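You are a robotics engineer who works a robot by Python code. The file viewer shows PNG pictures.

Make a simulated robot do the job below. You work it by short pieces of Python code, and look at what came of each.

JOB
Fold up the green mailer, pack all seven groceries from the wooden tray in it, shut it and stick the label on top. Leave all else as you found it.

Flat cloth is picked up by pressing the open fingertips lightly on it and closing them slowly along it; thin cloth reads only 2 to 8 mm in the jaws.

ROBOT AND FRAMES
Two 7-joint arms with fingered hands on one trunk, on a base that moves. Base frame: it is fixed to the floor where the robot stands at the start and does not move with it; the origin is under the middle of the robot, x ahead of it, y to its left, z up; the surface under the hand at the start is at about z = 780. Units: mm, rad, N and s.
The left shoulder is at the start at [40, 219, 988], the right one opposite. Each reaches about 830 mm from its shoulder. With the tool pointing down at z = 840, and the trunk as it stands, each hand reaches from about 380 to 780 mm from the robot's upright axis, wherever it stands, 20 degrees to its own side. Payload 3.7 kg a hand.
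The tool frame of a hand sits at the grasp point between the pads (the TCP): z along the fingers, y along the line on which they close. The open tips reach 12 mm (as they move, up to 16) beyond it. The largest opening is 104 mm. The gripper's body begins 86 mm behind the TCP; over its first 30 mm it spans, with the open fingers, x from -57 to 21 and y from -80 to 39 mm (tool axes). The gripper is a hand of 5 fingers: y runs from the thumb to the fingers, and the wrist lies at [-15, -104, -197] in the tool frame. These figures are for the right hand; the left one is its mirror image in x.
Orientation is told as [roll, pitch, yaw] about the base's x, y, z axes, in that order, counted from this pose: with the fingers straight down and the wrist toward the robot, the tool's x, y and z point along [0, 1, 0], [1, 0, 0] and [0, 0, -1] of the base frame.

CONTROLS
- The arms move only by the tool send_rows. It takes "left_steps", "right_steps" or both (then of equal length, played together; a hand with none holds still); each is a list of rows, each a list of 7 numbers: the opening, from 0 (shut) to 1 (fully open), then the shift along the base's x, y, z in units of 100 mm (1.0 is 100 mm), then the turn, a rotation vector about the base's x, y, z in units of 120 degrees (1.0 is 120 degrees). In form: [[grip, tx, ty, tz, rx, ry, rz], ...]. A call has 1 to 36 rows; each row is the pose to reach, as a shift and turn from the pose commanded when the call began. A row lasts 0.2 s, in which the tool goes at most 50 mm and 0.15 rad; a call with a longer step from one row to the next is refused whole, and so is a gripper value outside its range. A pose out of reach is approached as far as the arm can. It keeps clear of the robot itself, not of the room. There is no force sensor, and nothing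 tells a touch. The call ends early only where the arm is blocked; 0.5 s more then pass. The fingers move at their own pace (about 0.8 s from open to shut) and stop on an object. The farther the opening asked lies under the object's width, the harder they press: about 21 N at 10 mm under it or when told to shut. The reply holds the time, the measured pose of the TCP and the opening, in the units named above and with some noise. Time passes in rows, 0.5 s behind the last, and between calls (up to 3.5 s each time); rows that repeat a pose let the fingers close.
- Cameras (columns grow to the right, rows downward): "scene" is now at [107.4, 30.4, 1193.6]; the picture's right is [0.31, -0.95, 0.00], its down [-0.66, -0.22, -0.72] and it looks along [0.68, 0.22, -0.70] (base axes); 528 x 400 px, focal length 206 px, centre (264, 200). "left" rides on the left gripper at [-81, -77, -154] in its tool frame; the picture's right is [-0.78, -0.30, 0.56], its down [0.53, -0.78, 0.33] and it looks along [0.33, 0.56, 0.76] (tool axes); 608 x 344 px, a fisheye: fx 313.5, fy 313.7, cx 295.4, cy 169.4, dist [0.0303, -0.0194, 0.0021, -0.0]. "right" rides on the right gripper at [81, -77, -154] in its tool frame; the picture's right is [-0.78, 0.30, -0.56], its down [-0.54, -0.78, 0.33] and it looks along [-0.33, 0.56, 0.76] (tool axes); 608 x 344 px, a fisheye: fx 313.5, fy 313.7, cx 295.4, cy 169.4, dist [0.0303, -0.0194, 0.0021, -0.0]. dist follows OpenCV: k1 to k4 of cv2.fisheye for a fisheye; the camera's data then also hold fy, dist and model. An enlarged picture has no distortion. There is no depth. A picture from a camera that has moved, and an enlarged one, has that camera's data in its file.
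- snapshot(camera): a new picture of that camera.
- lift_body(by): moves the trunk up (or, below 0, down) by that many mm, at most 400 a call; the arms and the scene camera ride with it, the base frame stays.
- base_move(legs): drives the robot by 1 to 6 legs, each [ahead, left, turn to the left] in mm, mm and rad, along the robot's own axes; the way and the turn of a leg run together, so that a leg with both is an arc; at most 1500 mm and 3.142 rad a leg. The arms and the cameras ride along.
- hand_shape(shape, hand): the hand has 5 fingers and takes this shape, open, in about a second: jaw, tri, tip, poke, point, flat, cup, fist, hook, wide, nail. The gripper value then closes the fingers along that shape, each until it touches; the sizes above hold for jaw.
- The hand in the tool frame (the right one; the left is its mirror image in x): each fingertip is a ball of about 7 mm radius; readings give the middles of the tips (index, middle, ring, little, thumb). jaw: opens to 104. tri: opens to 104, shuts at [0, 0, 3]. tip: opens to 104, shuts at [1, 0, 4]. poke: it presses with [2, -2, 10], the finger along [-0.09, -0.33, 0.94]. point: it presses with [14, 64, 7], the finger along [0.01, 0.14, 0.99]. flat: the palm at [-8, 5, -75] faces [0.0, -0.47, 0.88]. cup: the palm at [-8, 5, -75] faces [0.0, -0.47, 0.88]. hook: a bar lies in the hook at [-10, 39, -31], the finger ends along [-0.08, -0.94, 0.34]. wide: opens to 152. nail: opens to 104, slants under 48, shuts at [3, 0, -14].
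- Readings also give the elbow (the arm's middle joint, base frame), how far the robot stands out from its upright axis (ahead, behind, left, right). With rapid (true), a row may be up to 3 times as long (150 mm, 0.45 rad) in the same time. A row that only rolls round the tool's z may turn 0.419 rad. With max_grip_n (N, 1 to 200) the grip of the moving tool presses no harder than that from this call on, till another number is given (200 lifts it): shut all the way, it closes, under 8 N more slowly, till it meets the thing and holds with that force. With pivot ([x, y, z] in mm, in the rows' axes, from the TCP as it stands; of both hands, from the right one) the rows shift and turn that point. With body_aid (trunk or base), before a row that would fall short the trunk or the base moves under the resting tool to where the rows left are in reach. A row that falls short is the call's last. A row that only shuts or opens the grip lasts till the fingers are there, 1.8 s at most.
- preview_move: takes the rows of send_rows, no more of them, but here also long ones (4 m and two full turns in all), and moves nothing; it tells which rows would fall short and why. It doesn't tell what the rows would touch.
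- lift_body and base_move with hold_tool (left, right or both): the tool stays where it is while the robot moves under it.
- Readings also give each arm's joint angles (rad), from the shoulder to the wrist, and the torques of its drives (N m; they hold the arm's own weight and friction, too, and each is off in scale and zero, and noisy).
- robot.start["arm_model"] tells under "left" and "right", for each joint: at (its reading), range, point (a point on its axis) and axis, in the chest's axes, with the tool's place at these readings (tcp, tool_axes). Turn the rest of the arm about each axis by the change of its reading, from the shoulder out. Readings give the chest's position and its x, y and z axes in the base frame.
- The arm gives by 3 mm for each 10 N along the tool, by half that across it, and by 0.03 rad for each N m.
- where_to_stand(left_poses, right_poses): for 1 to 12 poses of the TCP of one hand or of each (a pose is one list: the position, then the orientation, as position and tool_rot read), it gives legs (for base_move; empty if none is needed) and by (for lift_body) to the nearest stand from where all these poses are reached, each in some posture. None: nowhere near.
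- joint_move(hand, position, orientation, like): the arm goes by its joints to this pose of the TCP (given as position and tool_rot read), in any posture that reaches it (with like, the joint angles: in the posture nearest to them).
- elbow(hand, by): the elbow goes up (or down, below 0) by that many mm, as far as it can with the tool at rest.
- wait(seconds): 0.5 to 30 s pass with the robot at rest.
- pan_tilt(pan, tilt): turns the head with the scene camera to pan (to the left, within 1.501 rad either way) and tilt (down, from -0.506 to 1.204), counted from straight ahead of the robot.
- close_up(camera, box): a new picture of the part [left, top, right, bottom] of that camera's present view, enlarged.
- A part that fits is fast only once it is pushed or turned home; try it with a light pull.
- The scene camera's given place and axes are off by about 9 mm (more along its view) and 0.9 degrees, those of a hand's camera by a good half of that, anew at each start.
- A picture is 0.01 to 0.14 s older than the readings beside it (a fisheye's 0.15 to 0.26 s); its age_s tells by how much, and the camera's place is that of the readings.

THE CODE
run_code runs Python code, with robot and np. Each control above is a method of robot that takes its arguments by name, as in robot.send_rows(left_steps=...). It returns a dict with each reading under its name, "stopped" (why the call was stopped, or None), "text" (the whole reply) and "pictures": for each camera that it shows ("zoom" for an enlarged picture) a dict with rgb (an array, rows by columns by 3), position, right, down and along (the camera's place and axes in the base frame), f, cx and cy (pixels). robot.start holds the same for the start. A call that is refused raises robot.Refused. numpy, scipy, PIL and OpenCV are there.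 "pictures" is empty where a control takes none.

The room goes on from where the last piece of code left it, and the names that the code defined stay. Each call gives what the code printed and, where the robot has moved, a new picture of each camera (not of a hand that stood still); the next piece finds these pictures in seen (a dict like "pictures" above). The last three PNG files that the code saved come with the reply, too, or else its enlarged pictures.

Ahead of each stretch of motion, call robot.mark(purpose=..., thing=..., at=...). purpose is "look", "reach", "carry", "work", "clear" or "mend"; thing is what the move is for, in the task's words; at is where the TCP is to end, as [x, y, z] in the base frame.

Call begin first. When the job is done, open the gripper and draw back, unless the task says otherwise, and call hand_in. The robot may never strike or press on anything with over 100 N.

Request:
begin()

```text
The code runs in /workdir/runs/start0.
time: 0.0
left_position: [347.2, 354.9, 987.9]
left_tool_rot: [-0.002, 0.0, 0.003]
left_grip_width: 103.6
left_shape: jaw
left_fingertips: [[-6.6, 58.0, 3.3], [11.2, 59.4, 4.3], [28.2, 60.2, 0.1], [42.5, 57.1, -19.8], [-0.4, -59.2, 2.4]]
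left_joint angles: [0.309, 1.726, 0.384, 2.171, 1.716, -1.522, 0.654]
left_joint torques: [4.48, 8.59, 4.39, -2.47, -0.43, 1.04, 0.16]
left_elbow: [38.4, 530.9, 1047.2]
right_position: [523.9, 6.4, 1001.0]
right_tool_rot: [-0.001, 0.004, -0.001]
right_grip_width: 103.7
right_shape: jaw
right_fingertips: [[5.6, 58.7, 3.1], [-10.6, 59.0, 3.9], [-28.1, 59.2, 0.0], [-43.0, 57.3, -19.4], [-0.1, -59.0, 2.1]]
right_joint angles: [1.958, 0.237, -1.4, 1.459, -1.831, 1.646, -1.951]
right_joint torques: [16.13, 2.8, 5.88, -1.56, -0.6, -0.08, 0.0]
right_elbow: [328.1, -273.3, 1110.6]
trunk travel left (down, up): [-225.0, 246.0]
robot x, y, heading: [1.0, 1.2, -0.004]
stands out: [600.0, 428.0, 605.0, 339.0]
chest position: [0.2, 0.6, 988.0]
chest axes: [[1.0, 0.0, -0.0007], [0.0, 1.0, -0.0018], [0.0007, 0.0018, 1.0]]
head pan, tilt: [0.316, 0.771]
at 0 s; pictures: scene, right, left
```

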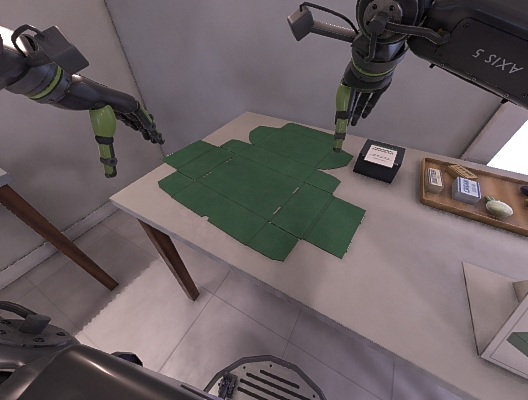

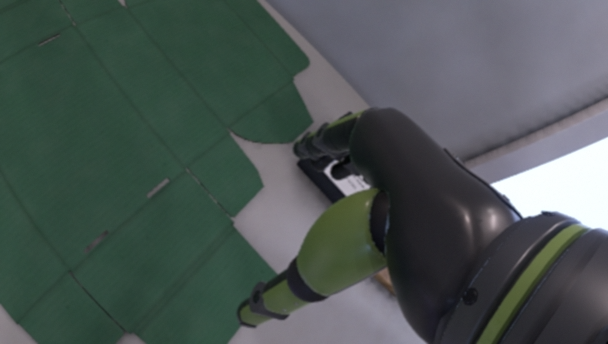

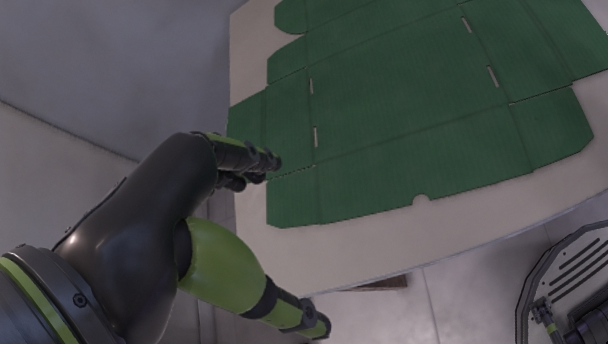

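```python
import json
print(robot.start.keys())
print(robot.start['arm_model'])
for k,v in robot.start['pictures'].items():
    print(k,{a:b for a,b in v.items() if a!='rgb'})
from PIL import Image
def save(p,name,scale=1):
    im=Image.fromarray(np.asarray(p['rgb']).astype(np.uint8))
    if scale!=1: im=im.resize((int(im.width*scale),int(im.height*scale)),Image.LANCZOS)
    im.save(name)
z1=robot.close_up(camera='scene',box=[140,100,400,290])
print(z1['text'])
print({a:b for a,b in z1['pictures']['zoom'].items() if a!='rgb'}, z1['pictures']['zoom']['rgb'].shape)
z2=robot.close_up(camera='scene',box=[340,120,528,260])
z3=robot.close_up(camera='scene',box=[400,240,528,400])
```

```text
dict_keys(['stopped', 'text', 'time', 'left_position', 'left_tool_rot', 'left_grip_width', 'left_shape', 'left_fingertips', 'left_joint angles', 'left_joint torques', 'left_elbow', 'right_position', 'right_tool_rot', 'right_grip_width', 'right_shape', 'right_fingertips', 'right_joint angles', 'right_joint torques', 'right_elbow', 'trunk travel left (down, up)', 'robot x, y, heading', 'stands out', 'chest position', 'chest axes', 'head pan, tilt', 'pictures', 'arm_model'])
{'left': {'at': [0.30857, 1.727, 0.3838, 2.17154, 1.71531, -1.52245, 0.6538], 'range': [[-1.15192, 2.96706], [-0.40143, 2.56563], [-2.56563, 2.56563], [0.03491, 2.51327], [-2.86234, 2.86234], [-2.00713, 2.00713], [-3.00197, 3.00197]], 'point': [[39.3, 148.9, 0.9], [39.3, 217.4, 1.0], [34.8, 311.4, 15.3], [39.7, 529.4, 61.3], [109.7, 488.2, 112.0], [241.6, 367.3, 199.3], [274.8, 367.4, 155.5]], 'axis': [[0.0, -1.0, -0.0018], [0.9525, -0.0005, 0.3044], [0.0474, -0.9876, -0.1499], [0.6355, 0.1456, -0.7582], [-0.6625, 0.6072, -0.4387], [-0.4839, -0.7939, -0.3681], [-0.6031, -0.0022, 0.7977]], 'slides': [False, False, False, False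, False, False, False], 'tcp': [346.4, 352.8, 2.2], 'tool_axes': [[-0.0016, 1.0, 0.0016], [1.0, 0.0016, 0.0016], [0.0016, 0.0016, -1.0]]}, 'right': {'at': [1.95913, 0.23789, -1.40045, 1.45944, -1.8312, 1.64637, -1.95145], 'range': [[-1.15192, 2.96706], [-0.40143, 2.56563], [-2.56563, 2.56563], [0.03491, 2.51327], [-2.86234, 2.86234], [-2.00713, 2.00713], [-3.00197, 3.00197]], 'point': [[39.3, -152.4, 0.3], [39.3, -220.9, 0.2], [124.9, -243.4, 35.3], [327.5, -276.7, 121.9], [368.5, -196.8, 155.5], [418.2, -12.7, 212.5], [451.3, -12.5, 168.5]], 'axis': [[0.0, -1.0, -0.0018], [0.3793, 0.0017, -0.9253], [0.8992, -0.2363, 0.3682], [-0.4107, -0.1663, 0.8965], [0.2496, 0.9251, 0.286], [-0.7415, 0.3726, -0.5579], [0.6021, 0.0027, -0.7984]], 'slides': [False, False, False, False, False, False, False], 'tcp': [522.7, 3.0, 15.3], 'tool_axes': [[-0.0007, 1.0, 0.0029], [1.0, 0.0007, 0.0004], [0.0004, 0.0029, -1.0]]}}
scene {'position': array([ 107.4,   30.4, 1193.6]), 'right': array([ 0.3105, -0.9506,  0.0015]), 'down': array([-0.6637, -0.2179, -0.7156]), 'along': array([ 0.6805,  0.2212, -0.6985]), 'f': 205.7, 'cx': 264.0, 'cy': 200.0, 'age_s': 0.03}
right {'position': array([ 447.9,   88.8, 1155.7]), 'right': array([ 0.2962, -0.7762,  0.5566]), 'down': array([-0.7764, -0.5349, -0.333 ]), 'along': array([ 0.5563, -0.3336, -0.7611]), 'f': 313.5, 'cx': 295.4, 'cy': 169.4, 'fy': 313.7, 'dist': array([ 0.0303, -0.0194,  0.0021, -0.    ]), 'model': 'fisheye', 'age_s': 0.2}
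left {'position': array([ 269.8,  276.2, 1140.5]), 'right': array([-0.2945, -0.7776, -0.5555]), 'down': array([-0.7785,  0.5323, -0.3324]), 'along': array([ 0.5542,  0.3346, -0.7622]), 'f': 313.5, 'cx': 295.4, 'cy': 169.4, 'fy': 313.7, 'dist': array([ 0.0303, -0.0194,  0.0021, -0.    ]), 'model': 'fisheye', 'age_s': 0.196}
2.03 times; it has an f, cx and cy of its own
{'position': array([ 107.4,   30.4, 1193.6]), 'right': array([ 0.3105, -0.9506,  0.0015]), 'down': array([-0.6637, -0.2179, -0.7156]), 'along': array([ 0.6805,  0.2212, -0.6985]), 'f': 417.7, 'cx': 251.8, 'cy': 210.2, 'age_s': 0.03} (400, 528, 3)
at 0 s; pictures: 002_zoom.png, 003_zoom.png, 004_zoom.png
```

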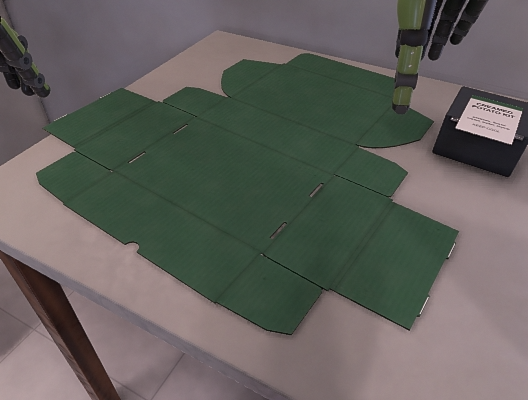

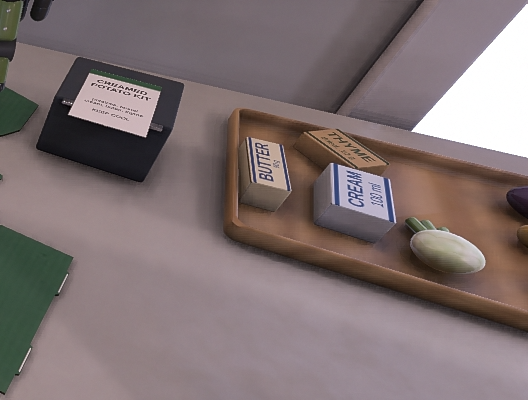

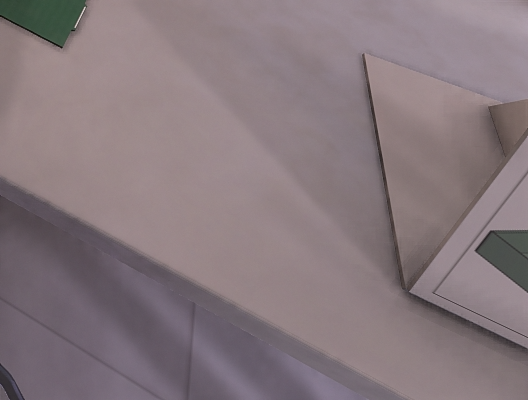

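```python
P0={k:v for k,v in robot.start['pictures'].items()}
robot.mark(purpose='look',thing='tray and instruction card',at=[523.9,6.4,1001.0])
r=robot.pan_tilt(pan=-0.75,tilt=0.7)
print(r['text'])
print(r['pictures'].keys())
```

```text
time: 1.7
left_position: [347.2, 354.7, 987.7]
left_tool_rot: [-0.003, 0.0, 0.003]
left_grip_width: 103.6
left_shape: jaw
left_fingertips: [[-6.6, 58.0, 3.3], [11.2, 59.4, 4.3], [28.2, 60.2, 0.1], [42.5, 57.1, -19.8], [-0.4, -59.2, 2.4]]
left_joint angles: [0.309, 1.726, 0.384, 2.171, 1.716, -1.522, 0.654]
left_joint torques: [4.58, 8.73, 4.43, -2.66, -0.41, 1.02, 0.17]
left_elbow: [41.3, 531.6, 1049.7]
right_position: [524.0, 6.2, 1001.0]
right_tool_rot: [-0.003, 0.004, -0.001]
right_grip_width: 103.7
right_shape: jaw
right_fingertips: [[5.6, 58.7, 3.1], [-10.6, 59.0, 3.9], [-28.1, 59.2, 0.0], [-43.0, 57.3, -19.4], [-0.1, -59.0, 2.1]]
right_joint angles: [1.96, 0.237, -1.401, 1.457, -1.831, 1.648, -1.953]
right_joint torques: [16.17, 2.46, 5.73, -1.68, -0.6, -0.05, 0.02]
right_elbow: [328.1, -273.3, 1110.6]
trunk travel left (down, up): [-225.0, 246.0]
robot x, y, heading: [1.0, 1.2, -0.004]
stands out: [600.0, 428.0, 605.0, 339.0]
chest position: [0.2, 0.5, 988.0]
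chest axes: [[1.0, 0.0, -0.0007], [0.0, 1.0, -0.0017], [0.0007, 0.0017, 1.0]]
head pan, tilt: [-0.75, 0.698]
dict_keys([])
at 2 s; pictures: scene
```

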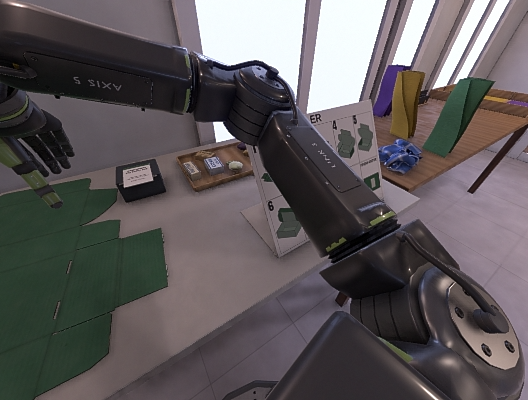

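```python
import cv2
def ray(p,u,v):
    if p.get('model')=='fisheye':
        K=np.array([[p['f'],0,p['cx']],[0,p['fy'],p['cy']],[0,0,1.]])
        xy=cv2.fisheye.undistortPoints(np.array([[[u,v]]],float),K,np.array(p['dist'],float).reshape(4,1))[0,0]
    else:
        xy=np.array([(u-p['cx'])/p['f'],(v-p['cy'])/p.get('fy',p['f'])])
    d=np.array(p['along'])+xy[0]*np.array(p['right'])+xy[1]*np.array(p['down'])
    return np.array(p['position'],float),d/np.linalg.norm(d)
def onz(p,u,v,z=780):
    o,d=ray(p,u,v); return o+d*(z-o[2])/d[2]
def proj(p,X):
    X=np.atleast_2d(np.array(X,float))-np.array(p['position'])
    c=np.stack([X@np.array(p['right']),X@np.array(p['down']),X@np.array(p['along'])],1)
    if p.get('model')=='fisheye':
        r=np.hypot(c[:,0],c[:,1]); th=np.arctan2(r,c[:,2]); k=p['dist']
        td=th*(1+k[0]*th**2+k[1]*th**4+k[2]*th**6+k[3]*th**8)
        s=td/np.maximum(r,1e-9)
        return np.stack([p['cx']+p['f']*c[:,0]*s,p['cy']+p['fy']*c[:,1]*s],1)
    return np.stack([p['cx']+p['f']*c[:,0]/c[:,2],p['cy']+p.get('fy',p['f'])*c[:,1]/c[:,2]],1)
def tri(obs):
    A=np.zeros((3,3));b=np.zeros(3)
    for p,u,v in obs:
        o,d=ray(p,u,v);M=np.eye(3)-np.outer(d,d);A+=M;b+=M@o
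    X=np.linalg.solve(A,b)
    return X,[round(float(np.linalg.norm(np.cross(X-ray(p,u,v)[0],ray(p,u,v)[1]))),1) for p,u,v in obs]
def ortho(p,x0,x1,y0,y1,z=780,s=1.5,grid=50):
    # top view: up = +x, left = +y
    xs=np.arange(x1,x0,-1/s); ys=np.arange(y1,y0,-1/s)
    Y,X=np.meshgrid(ys,xs)
    uv=proj(p,np.stack([X.ravel(),Y.ravel(),np.full(X.size,z)],1)).astype(np.float32)
    im=cv2.remap(np.asarray(p['rgb']).astype(np.uint8),uv[:,0].reshape(X.shape),uv[:,1].reshape(X.shape),cv2.INTER_CUBIC)
    im=np.ascontiguousarray(im)
    if grid:
        for x in range(int(np.ceil(x0/grid))*grid,int(x1)+1,grid):
            r=int((x1-x)*s); cv2.line(im,(0,r),(12,r),(255,255,0),1); cv2.putText(im,str(x),(14,r+4),0,0.4,(255,255,0),1)
            for y in range(int(np.ceil(y0/grid))*grid,int(y1)+1,grid):
                c=int((y1-y)*s); cv2.drawMarker(im,(c,r),(255,255,0),cv2.MARKER_CROSS,5,1)
        for y in range(int(np.ceil(y0/grid))*grid,int(y1)+1,grid):
            c=int((y1-y)*s); cv2.putText(im,str(y),(c-12,12),0,0.4,(255,255,0),1)
    return im
def gam(im,g=0.6):
    return (255*(np.asarray(im)/255.)**g).astype(np.uint8)
def zoom(cam,box):
    return robot.close_up(camera=cam,box=box)['pictures']['zoom']
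Z1=z1['pictures']['zoom'];Z2=z2['pictures']['zoom']
Image.fromarray(gam(ortho(Z1,220,760,-120,560,s=1.6))).save('o1.png')
Image.fromarray(gam(ortho(P0['left'],220,760,-120,560,s=1.6))).save('o2.png')
Image.fromarray(gam(ortho(P0['right'],220,760,-120,560,s=1.6))).save('o3.png')
```

```text
at 2 s; pictures: o1.png, o2.png, o3.png
```

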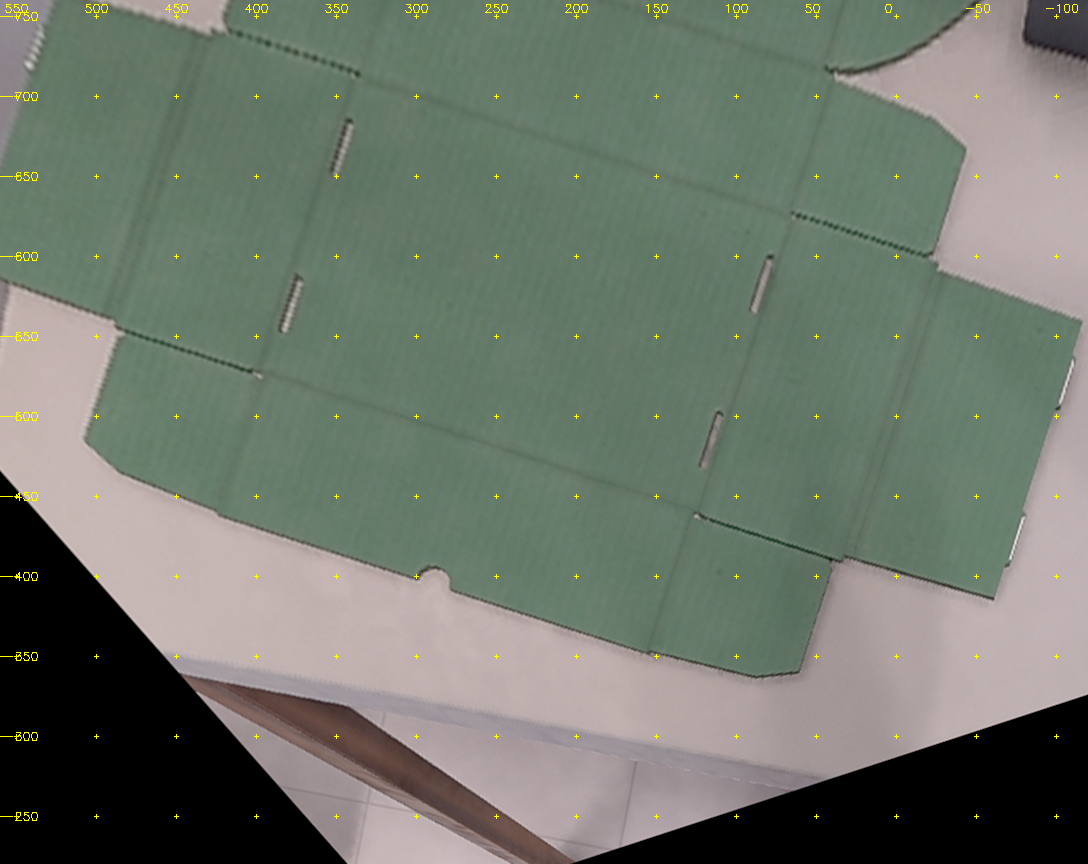

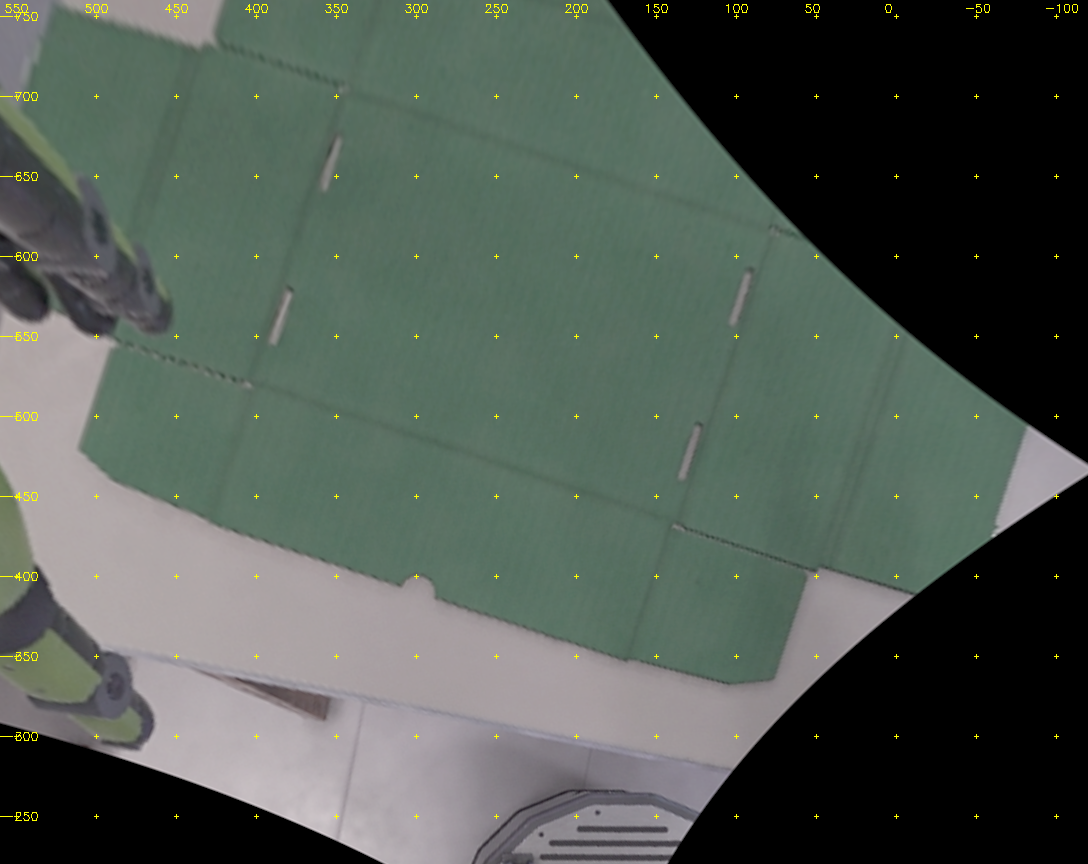

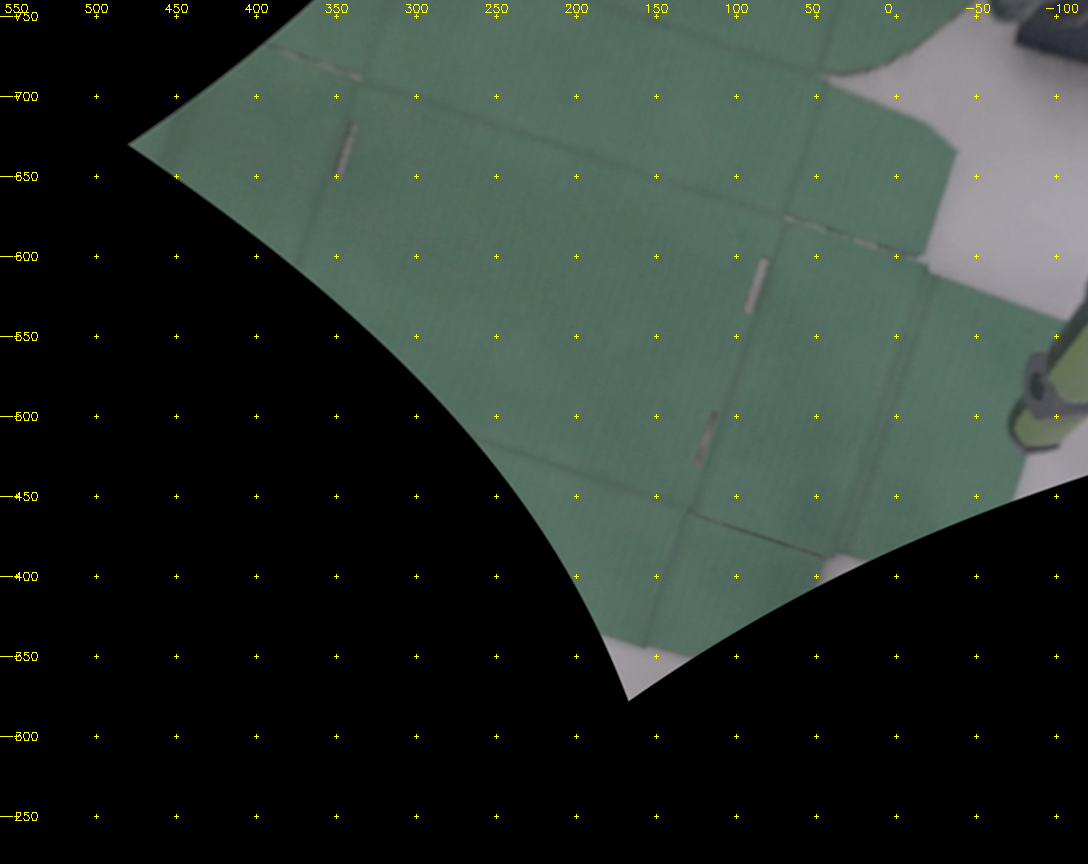

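```python
S1=seen['scene']
Image.fromarray(gam(ortho(Z1,220,1150,-200,700,s=1.1))).save('o1.png')
Image.fromarray(gam(ortho(P0['scene'],100,1150,-700,700,s=0.8,grid=100))).save('o2.png')
a=zoom('scene',[230,90,400,270])
save(a,'o3.png',2)
```

```text
at 2 s; pictures: o1.png, o2.png, o3.png
```

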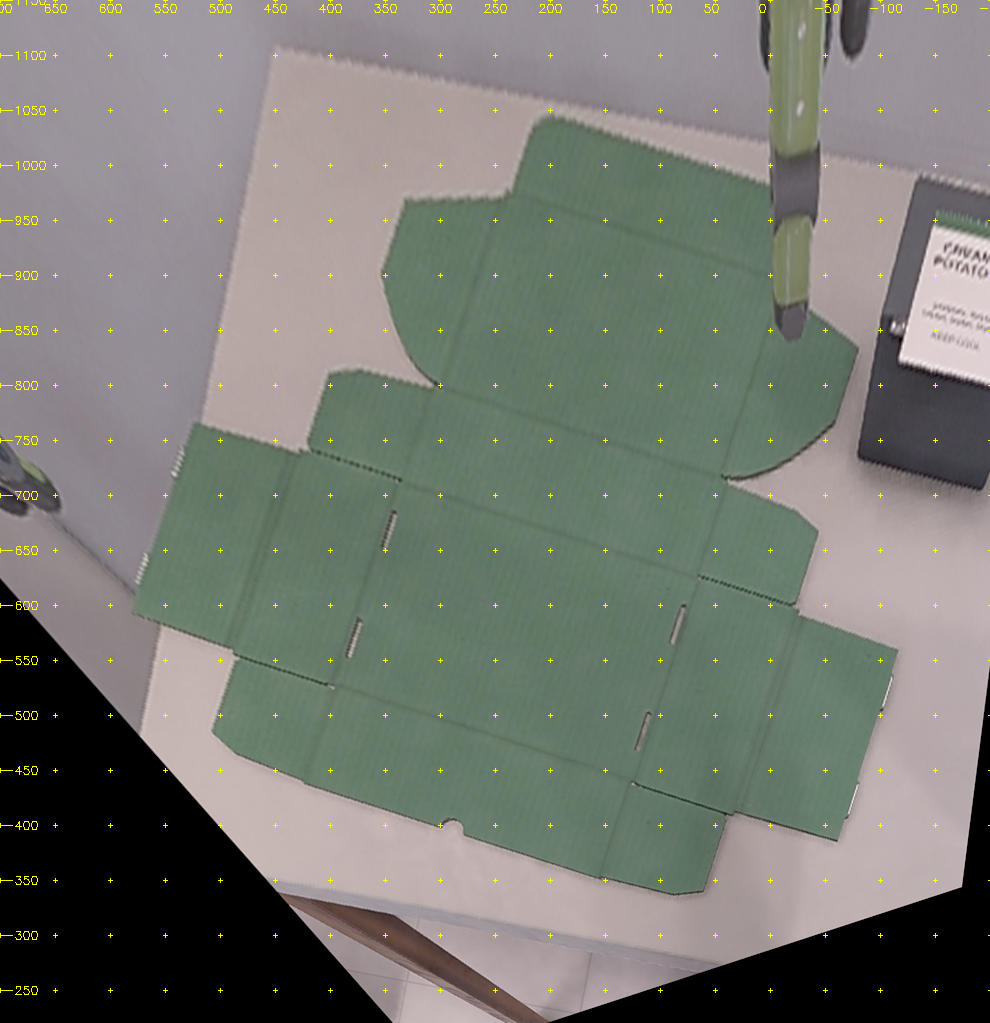

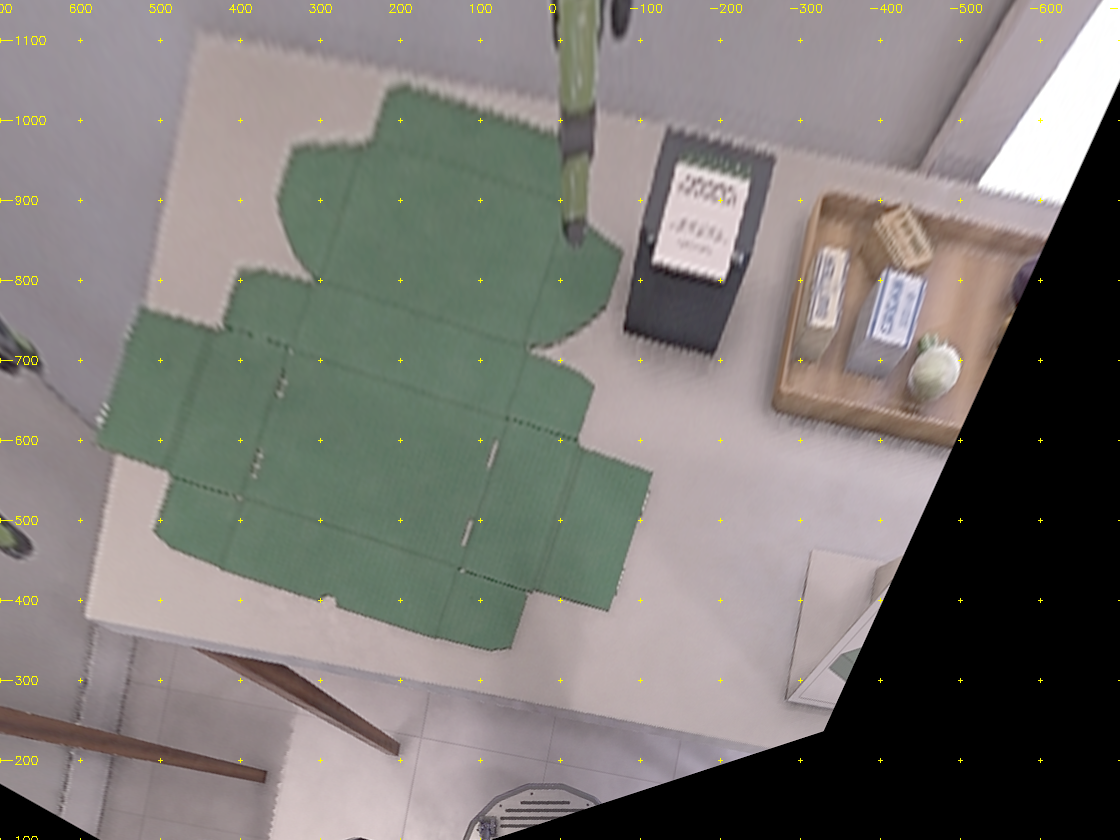

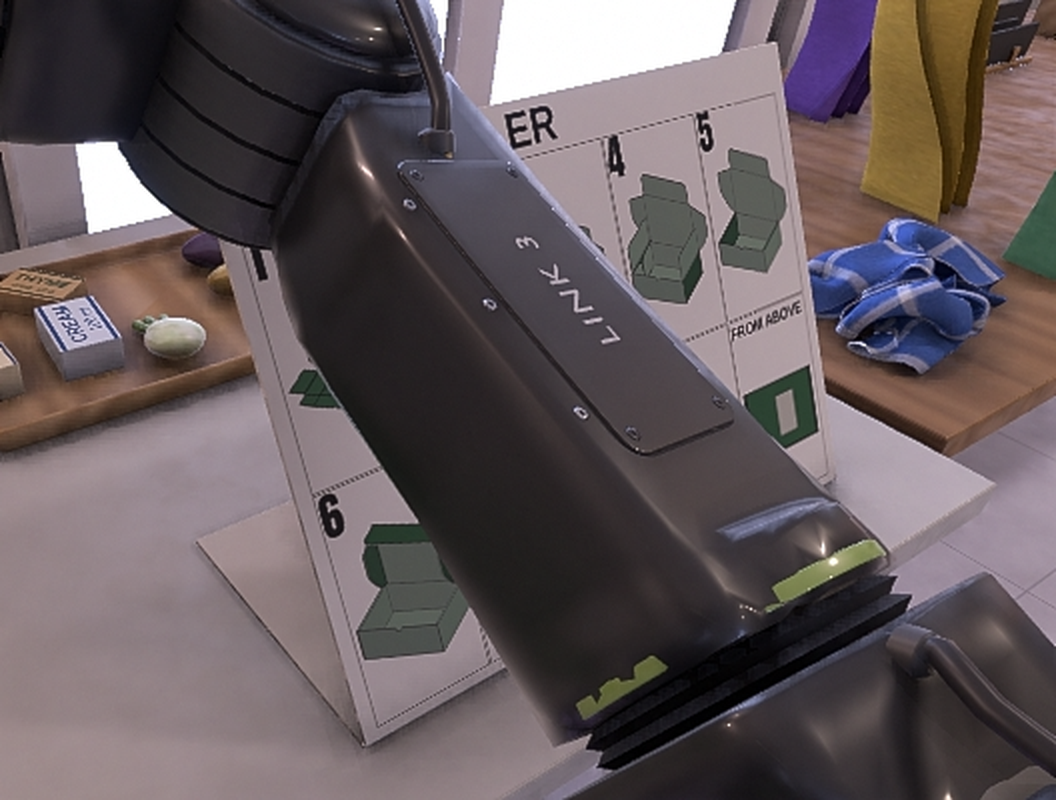

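```python
A=a
for nm,(u,v) in dict(BL=(365,745),BR=(835,480),base=(195,540),tabcorner=(997,485)).items():
    print(nm,onz(A,u/2,v/2).round())
b1=zoom('scene',[318,100,398,200]); save(b1,'o1.png',2)
b2=zoom('scene',[100,150,188,210]); save(b2,'o2.png',2)
b3=zoom('scene',[170,130,270,200]); save(b3,'o3.png',2)
```

```text
BL [ 276. -284.  780.]
BR [ 200. -696.  780.]
base [ 465. -317.  780.]
tabcorner [ 118. -775.  780.]
at 2 s; pictures: o1.png, o2.png, o3.png
```

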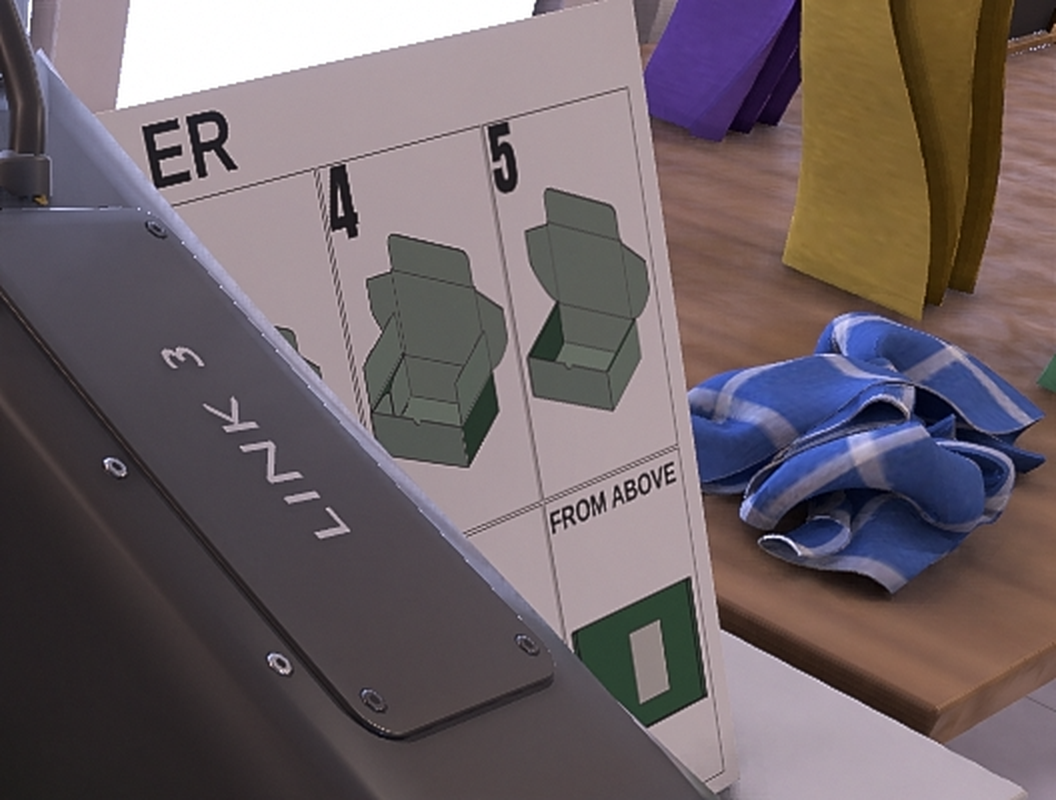

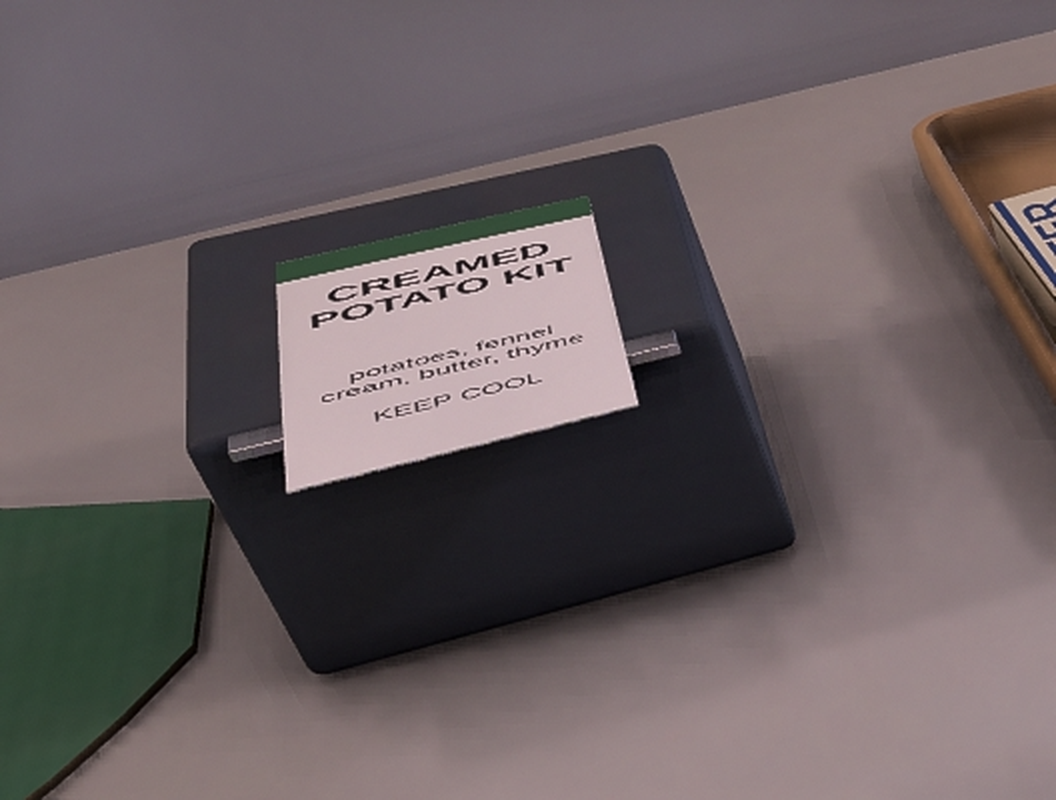

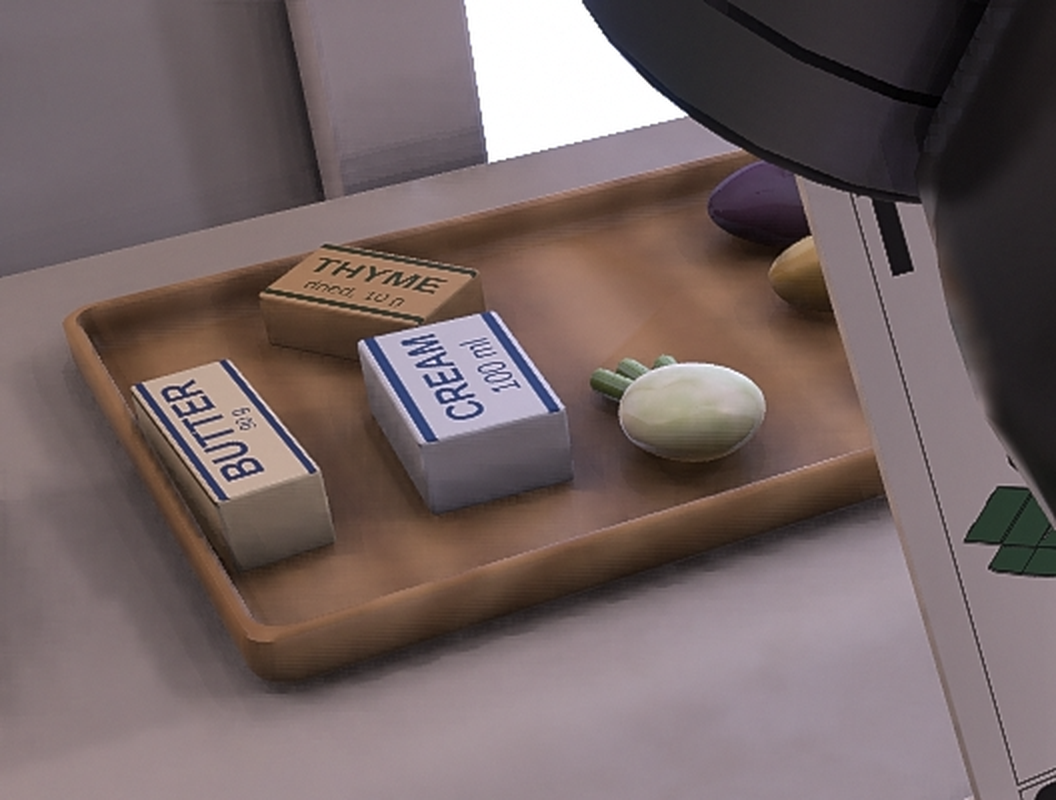

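```python
LBL0=b2; TR0=b3; CARD0=b1
c1=zoom('left',[250,130,450,243]); Image.fromarray(gam(c1['rgb'])).resize((1216,688),Image.LANCZOS).save('o1.png')
c2=zoom('left',[420,20,608,190]); Image.fromarray(gam(c2['rgb'])).resize((1216,688),Image.LANCZOS).save('o2.png')
c3=zoom('scene',[60,210,180,380]); Image.fromarray(gam(c3['rgb'])).resize((1056,800),Image.LANCZOS).save('o3.png')
```

```text
at 2 s; pictures: o1.png, o2.png, o3.png
```

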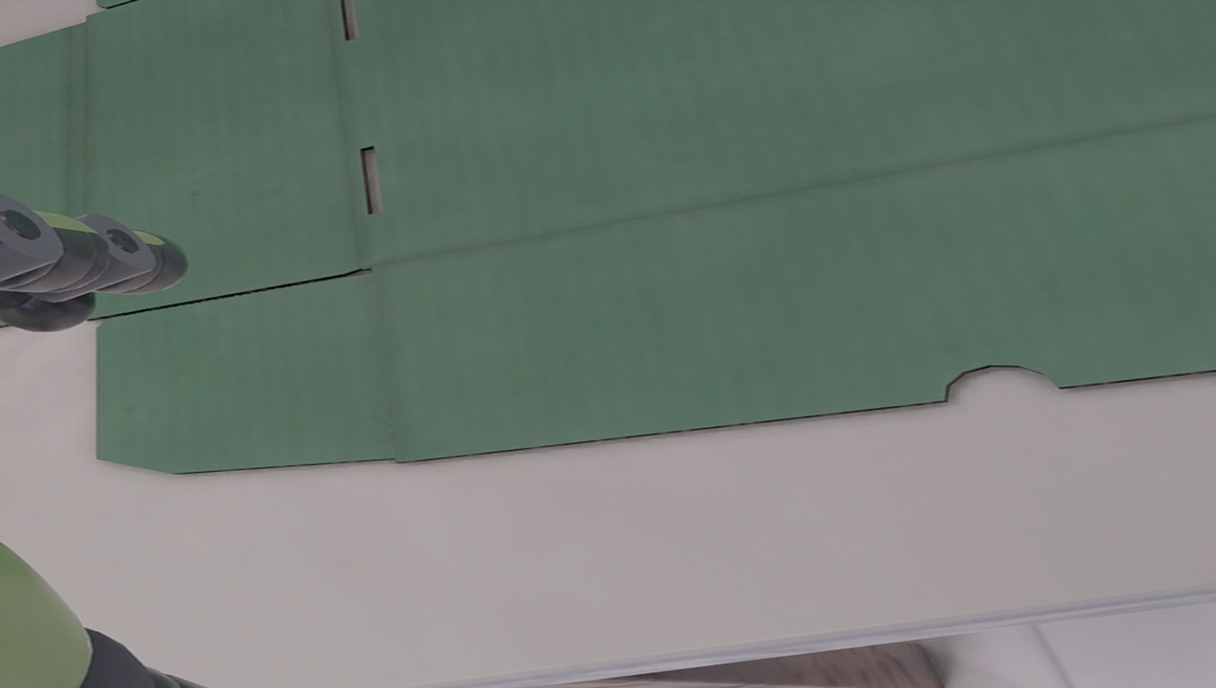

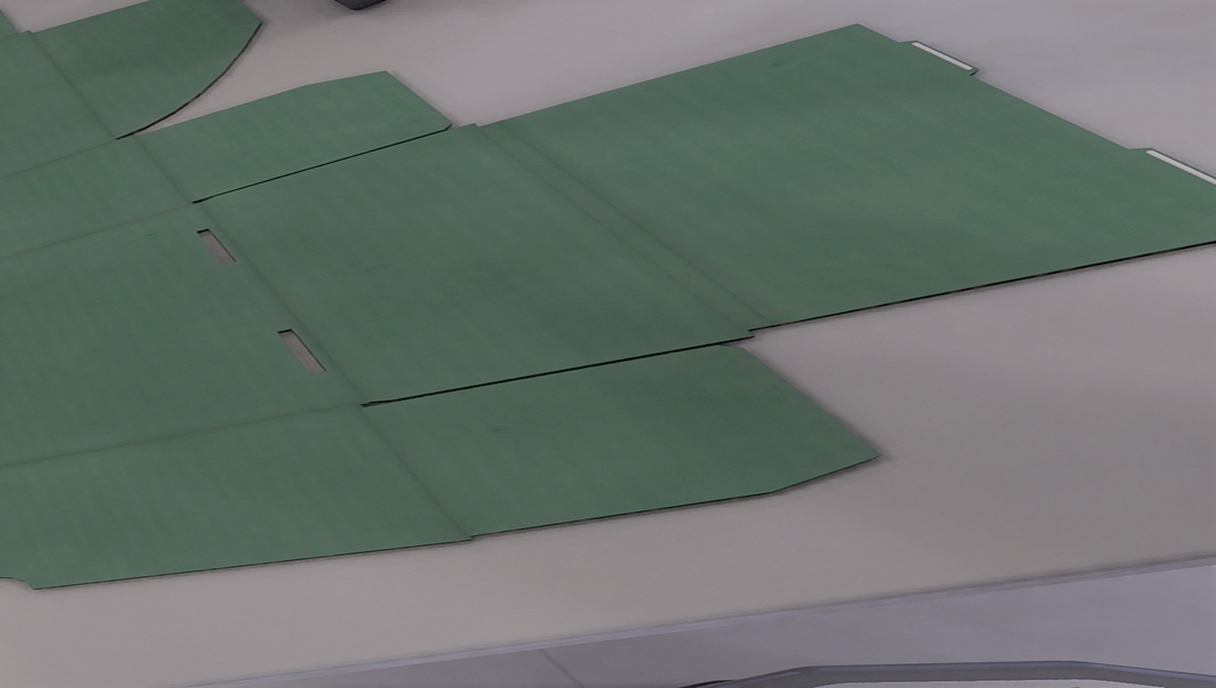

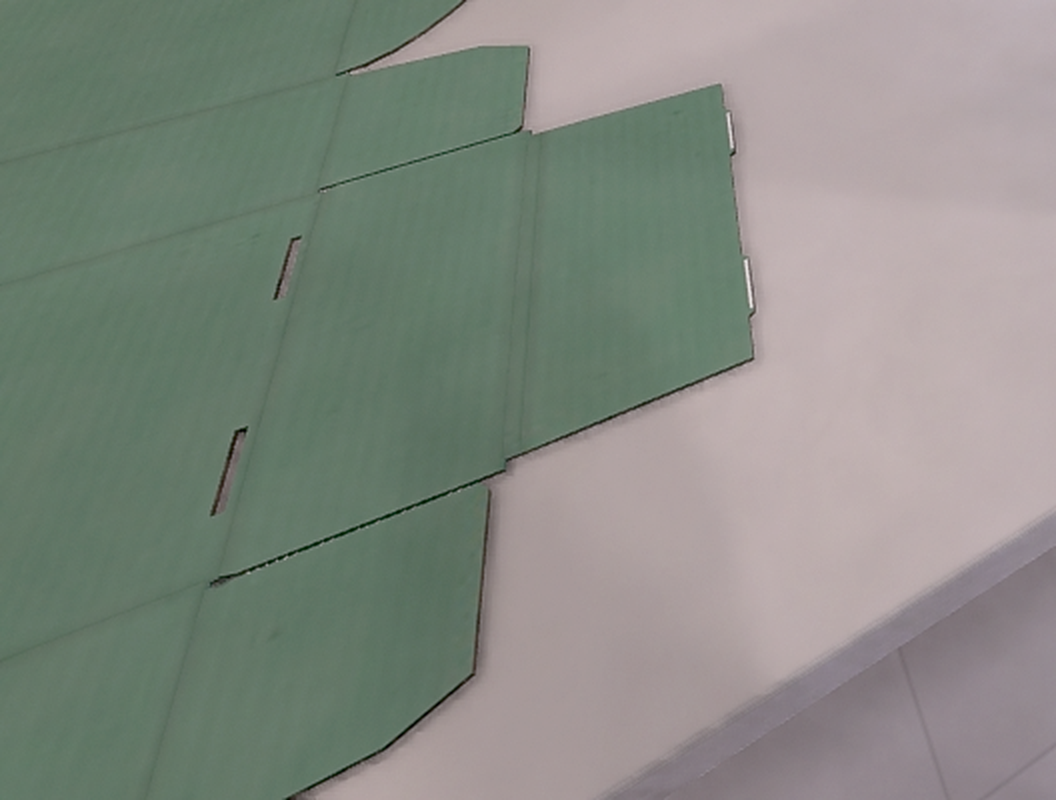

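```python
np.set_printoptions(suppress=True,precision=1,linewidth=150)
pa=dict(sRBf=(203,231),sRBn=(229,263),sRFf=(285,331),sRFn=(319,372),FRc=(363,405),BRc=(194,202),RIb=(857,24),ROf=(753,336),ROb=(475,124),eFR1=(879,456),eFR2=(770,493),eBR1=(386,71),eBR2=(310,85))
pb=dict(sRBf=(296,238),sRBn=(279,298),sRFf=(240,429),sRFn=(217,514),FRc=(212,582),BRc=(320,190),RIb=(721,85),ROf=(505,470),ROb=(531,130),eFR1=(475,673),eFR2=(385,748),eBR1=(528,46),eBR2=(482,46))
for k in pa:
    X,e=tri([(c2,pa[k][0]/2,pa[k][1]/2),(c3,pb[k][0]/2,pb[k][1]/2)])
    print(k,X,e,onz(c2,pa[k][0]/2,pa[k][1]/2,783),onz(c3,pb[k][0]/2,pb[k][1]/2,783))
d1=zoom('right',[0,150,300,344]); Image.fromarray(gam(d1['rgb'])).resize((1216,688),Image.LANCZOS).save('o1.png')
d2=zoom('right',[100,0,360,200]); Image.fromarray(gam(d2['rgb'])).resize((1216,688),Image.LANCZOS).save('o2.png')
d3=zoom('left',[200,0,400,140]); Image.fromarray(gam(d3['rgb'])).resize((1216,688),Image.LANCZOS).save('o3.png')
```

```text
sRBf [600.3  71.9 814.2] [24.5, 24.5] [672.4  37.  783. ] [599.8  77.6 783. ]
sRBn [567.4  81.5 818.8] [28.1, 28.1] [645.8  42.9 783. ] [565.6  88.5 783. ]
sRFf [506.8  98.9 827.8] [34.6, 34.6] [594.1  54.3 783. ] [502.4 109.5 783. ]
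sRFn [474.8 107.6 832.3] [38.7, 38.7] [565.9  60.4 783. ] [467.3 120.2 783. ]
FRc [449.9 110.5 833.9] [41.3, 41.3] [540.   62.2 783. ] [438.7 124.2 783. ]
BRc [627.6  59.8 809.2] [21.5, 21.5] [691.6  28.6 783. ] [626.3  64.  783. ]
RIb [ 566.4 -118.   770.8] [3.0, 3.0] [ 553.1 -102.   783. ] [ 557.1 -117.3  783. ]
ROf [428.3  26.8 804.8] [29.8, 29.8] [474.5  -8.7 783. ] [407.9  32.2 783. ]
ROb [607.  -28.5 785.5] [9.4, 9.4] [622.5 -38.4 783. ] [595.3 -27.5 783. ]
eFR1 [364.9  49.6 814.1] [38.5, 38.5] [418.9   6.7 783. ] [339.2  59.1 783. ]
eFR2 [362.3  74.3 822.8] [42.9, 42.9] [425.9  27.1 783. ] [336.4  86.8 783. ]
eBR1 [677.1 -45.4 780.2] [3.6, 3.6] [679.3 -46.  783. ] [667.2 -45.1 783. ]
eBR2 [692.9 -25.3 784.8] [5.5, 5.5] [703.5 -31.4 783. ] [686.  -24.9 783. ]
at 2 s; pictures: o1.png, o2.png, o3.png
```

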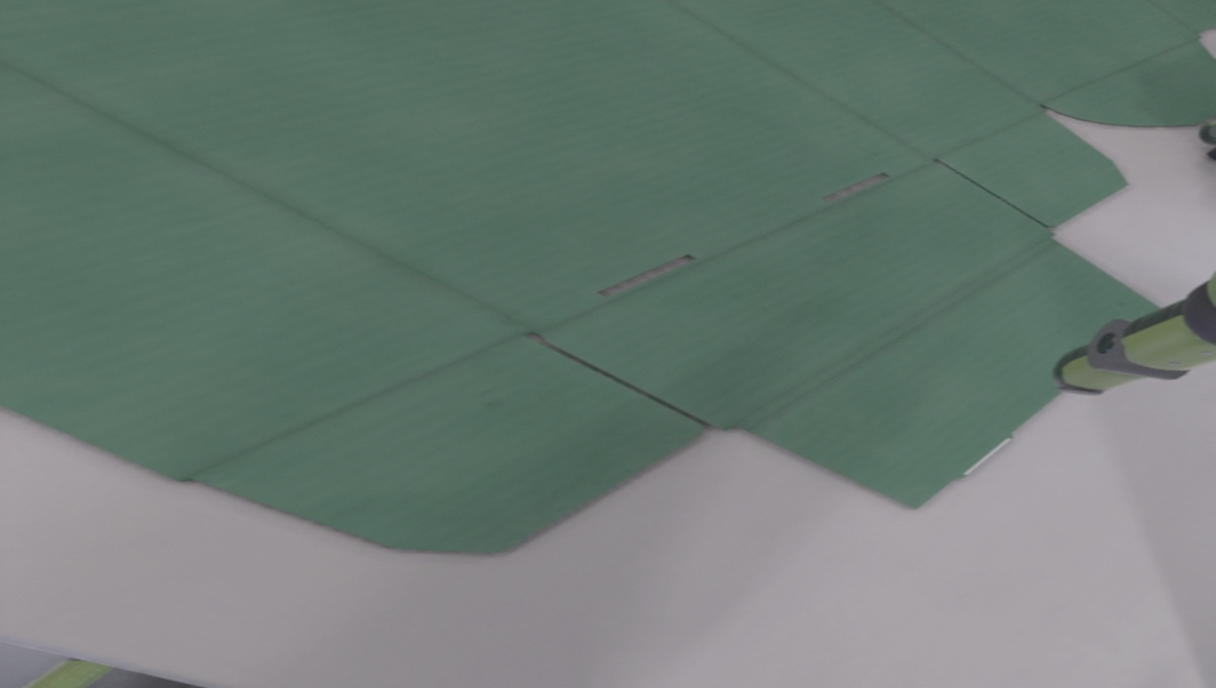

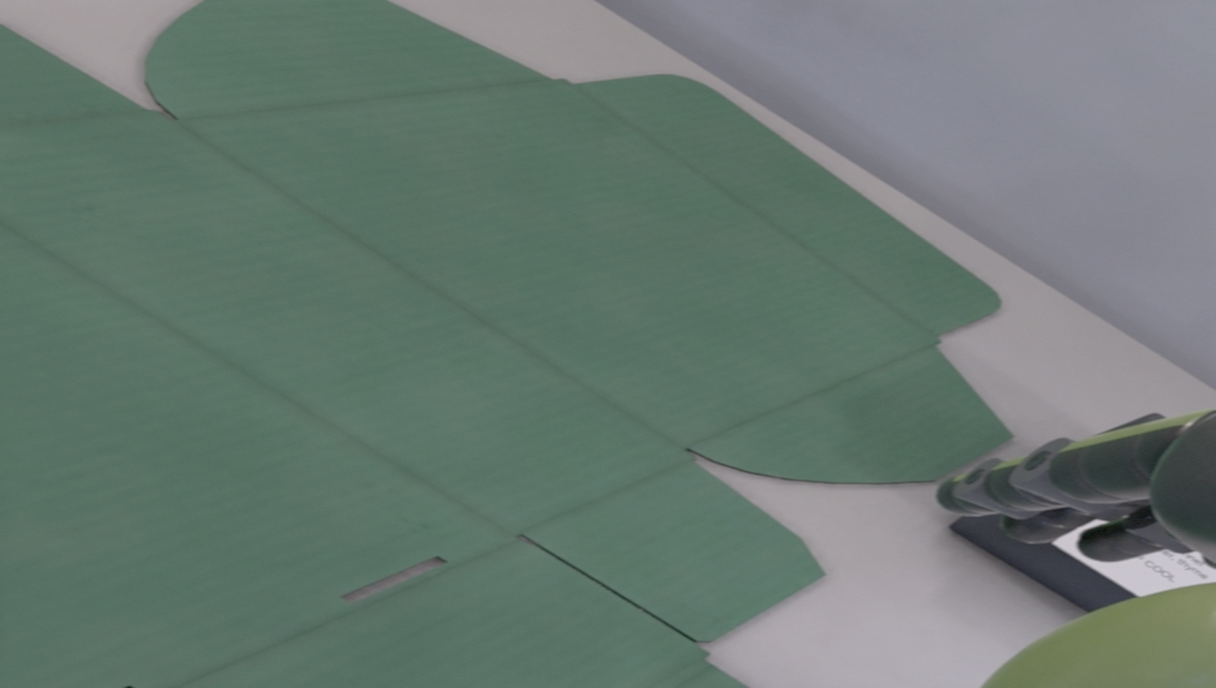

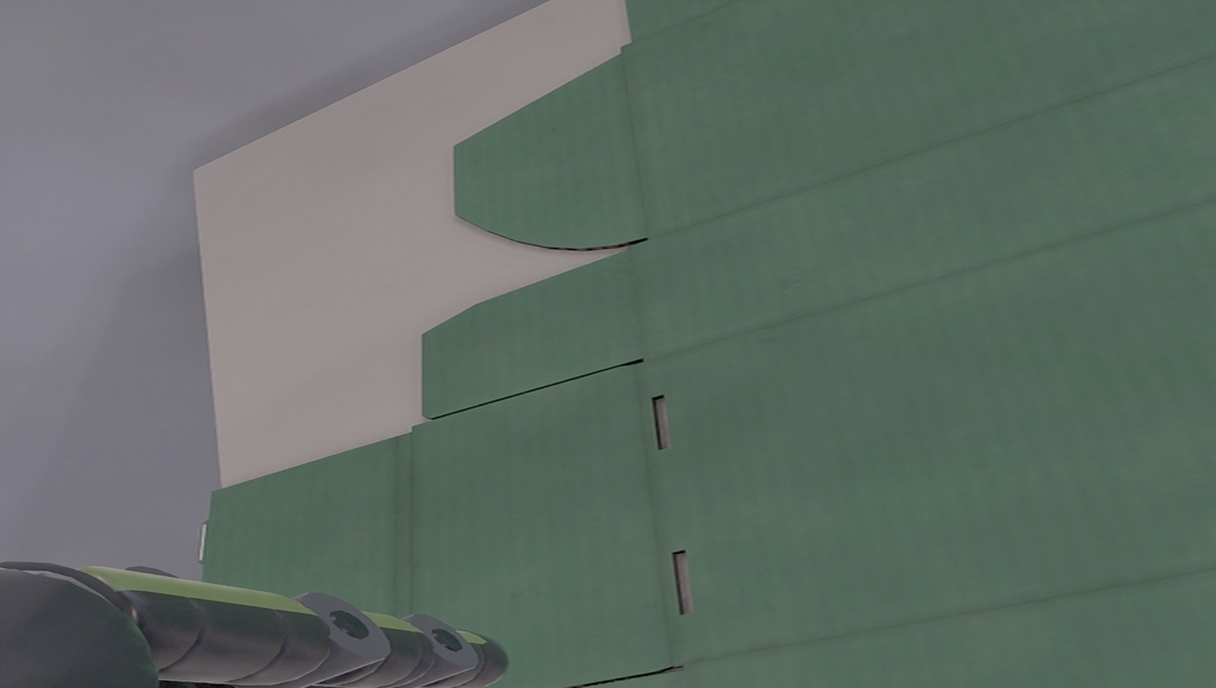

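```python
for n,p in dict(c1=c1,c2=c2,c3=c3,d1=d1,d2=d2,d3=d3).items():
    print(n,p['rgb'].shape,{a:b for a,b in p.items() if a!='rgb'})
```

```text
c1 (608, 608, 3) {'position': array([ 269.9,  276.2, 1140.4]), 'right': array([-0.3, -0.8, -0.6]), 'down': array([-0.8,  0.5, -0.3]), 'along': array([ 0.6,  0.3, -0.8]), 'f': 878.6, 'cx': 130.2, 'cy': 250.2, 'age_s': 0.203}
c2 (608, 608, 3) {'position': array([ 269.9,  276.2, 1140.4]), 'right': array([-0.3, -0.8, -0.6]), 'down': array([-0.8,  0.5, -0.3]), 'along': array([ 0.6,  0.3, -0.8]), 'f': 460.8, 'cx': -192.9, 'cy': 472.2, 'age_s': 0.203}
c3 (400, 528, 3) {'position': array([  90.1,  -62.6, 1200.6]), 'right': array([-0.7, -0.7,  0. ]), 'down': array([-0.5,  0.4, -0.8]), 'along': array([ 0.6, -0.5, -0.6]), 'f': 483.9, 'cx': 602.8, 'cy': -23.5, 'age_s': 0.037}
d1 (608, 608, 3) {'position': array([ 448.1,   88.7, 1155.7]), 'right': array([ 0.3, -0.8,  0.6]), 'down': array([-0.8, -0.5, -0.3]), 'along': array([ 0.6, -0.3, -0.8]), 'f': 372.7, 'cx': 601.8, 'cy': 142.4, 'age_s': 0.207}
d2 (608, 608, 3) {'position': array([ 448.1,   88.7, 1155.7]), 'right': array([ 0.3, -0.8,  0.6]), 'down': array([-0.8, -0.5, -0.3]), 'along': array([ 0.6, -0.3, -0.8]), 'f': 589.4, 'cx': 472.2, 'cy': 475.5, 'age_s': 0.207}
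d3 (608, 608, 3) {'position': array([ 269.9,  276.2, 1140.4]), 'right': array([-0.3, -0.8, -0.6]), 'down': array([-0.8,  0.5, -0.3]), 'along': array([ 0.6,  0.3, -0.8]), 'f': 834.4, 'cx': 288.7, 'cy': 601.1, 'age_s': 0.203}
at 2 s; pictures: none, as the robot has not moved
```

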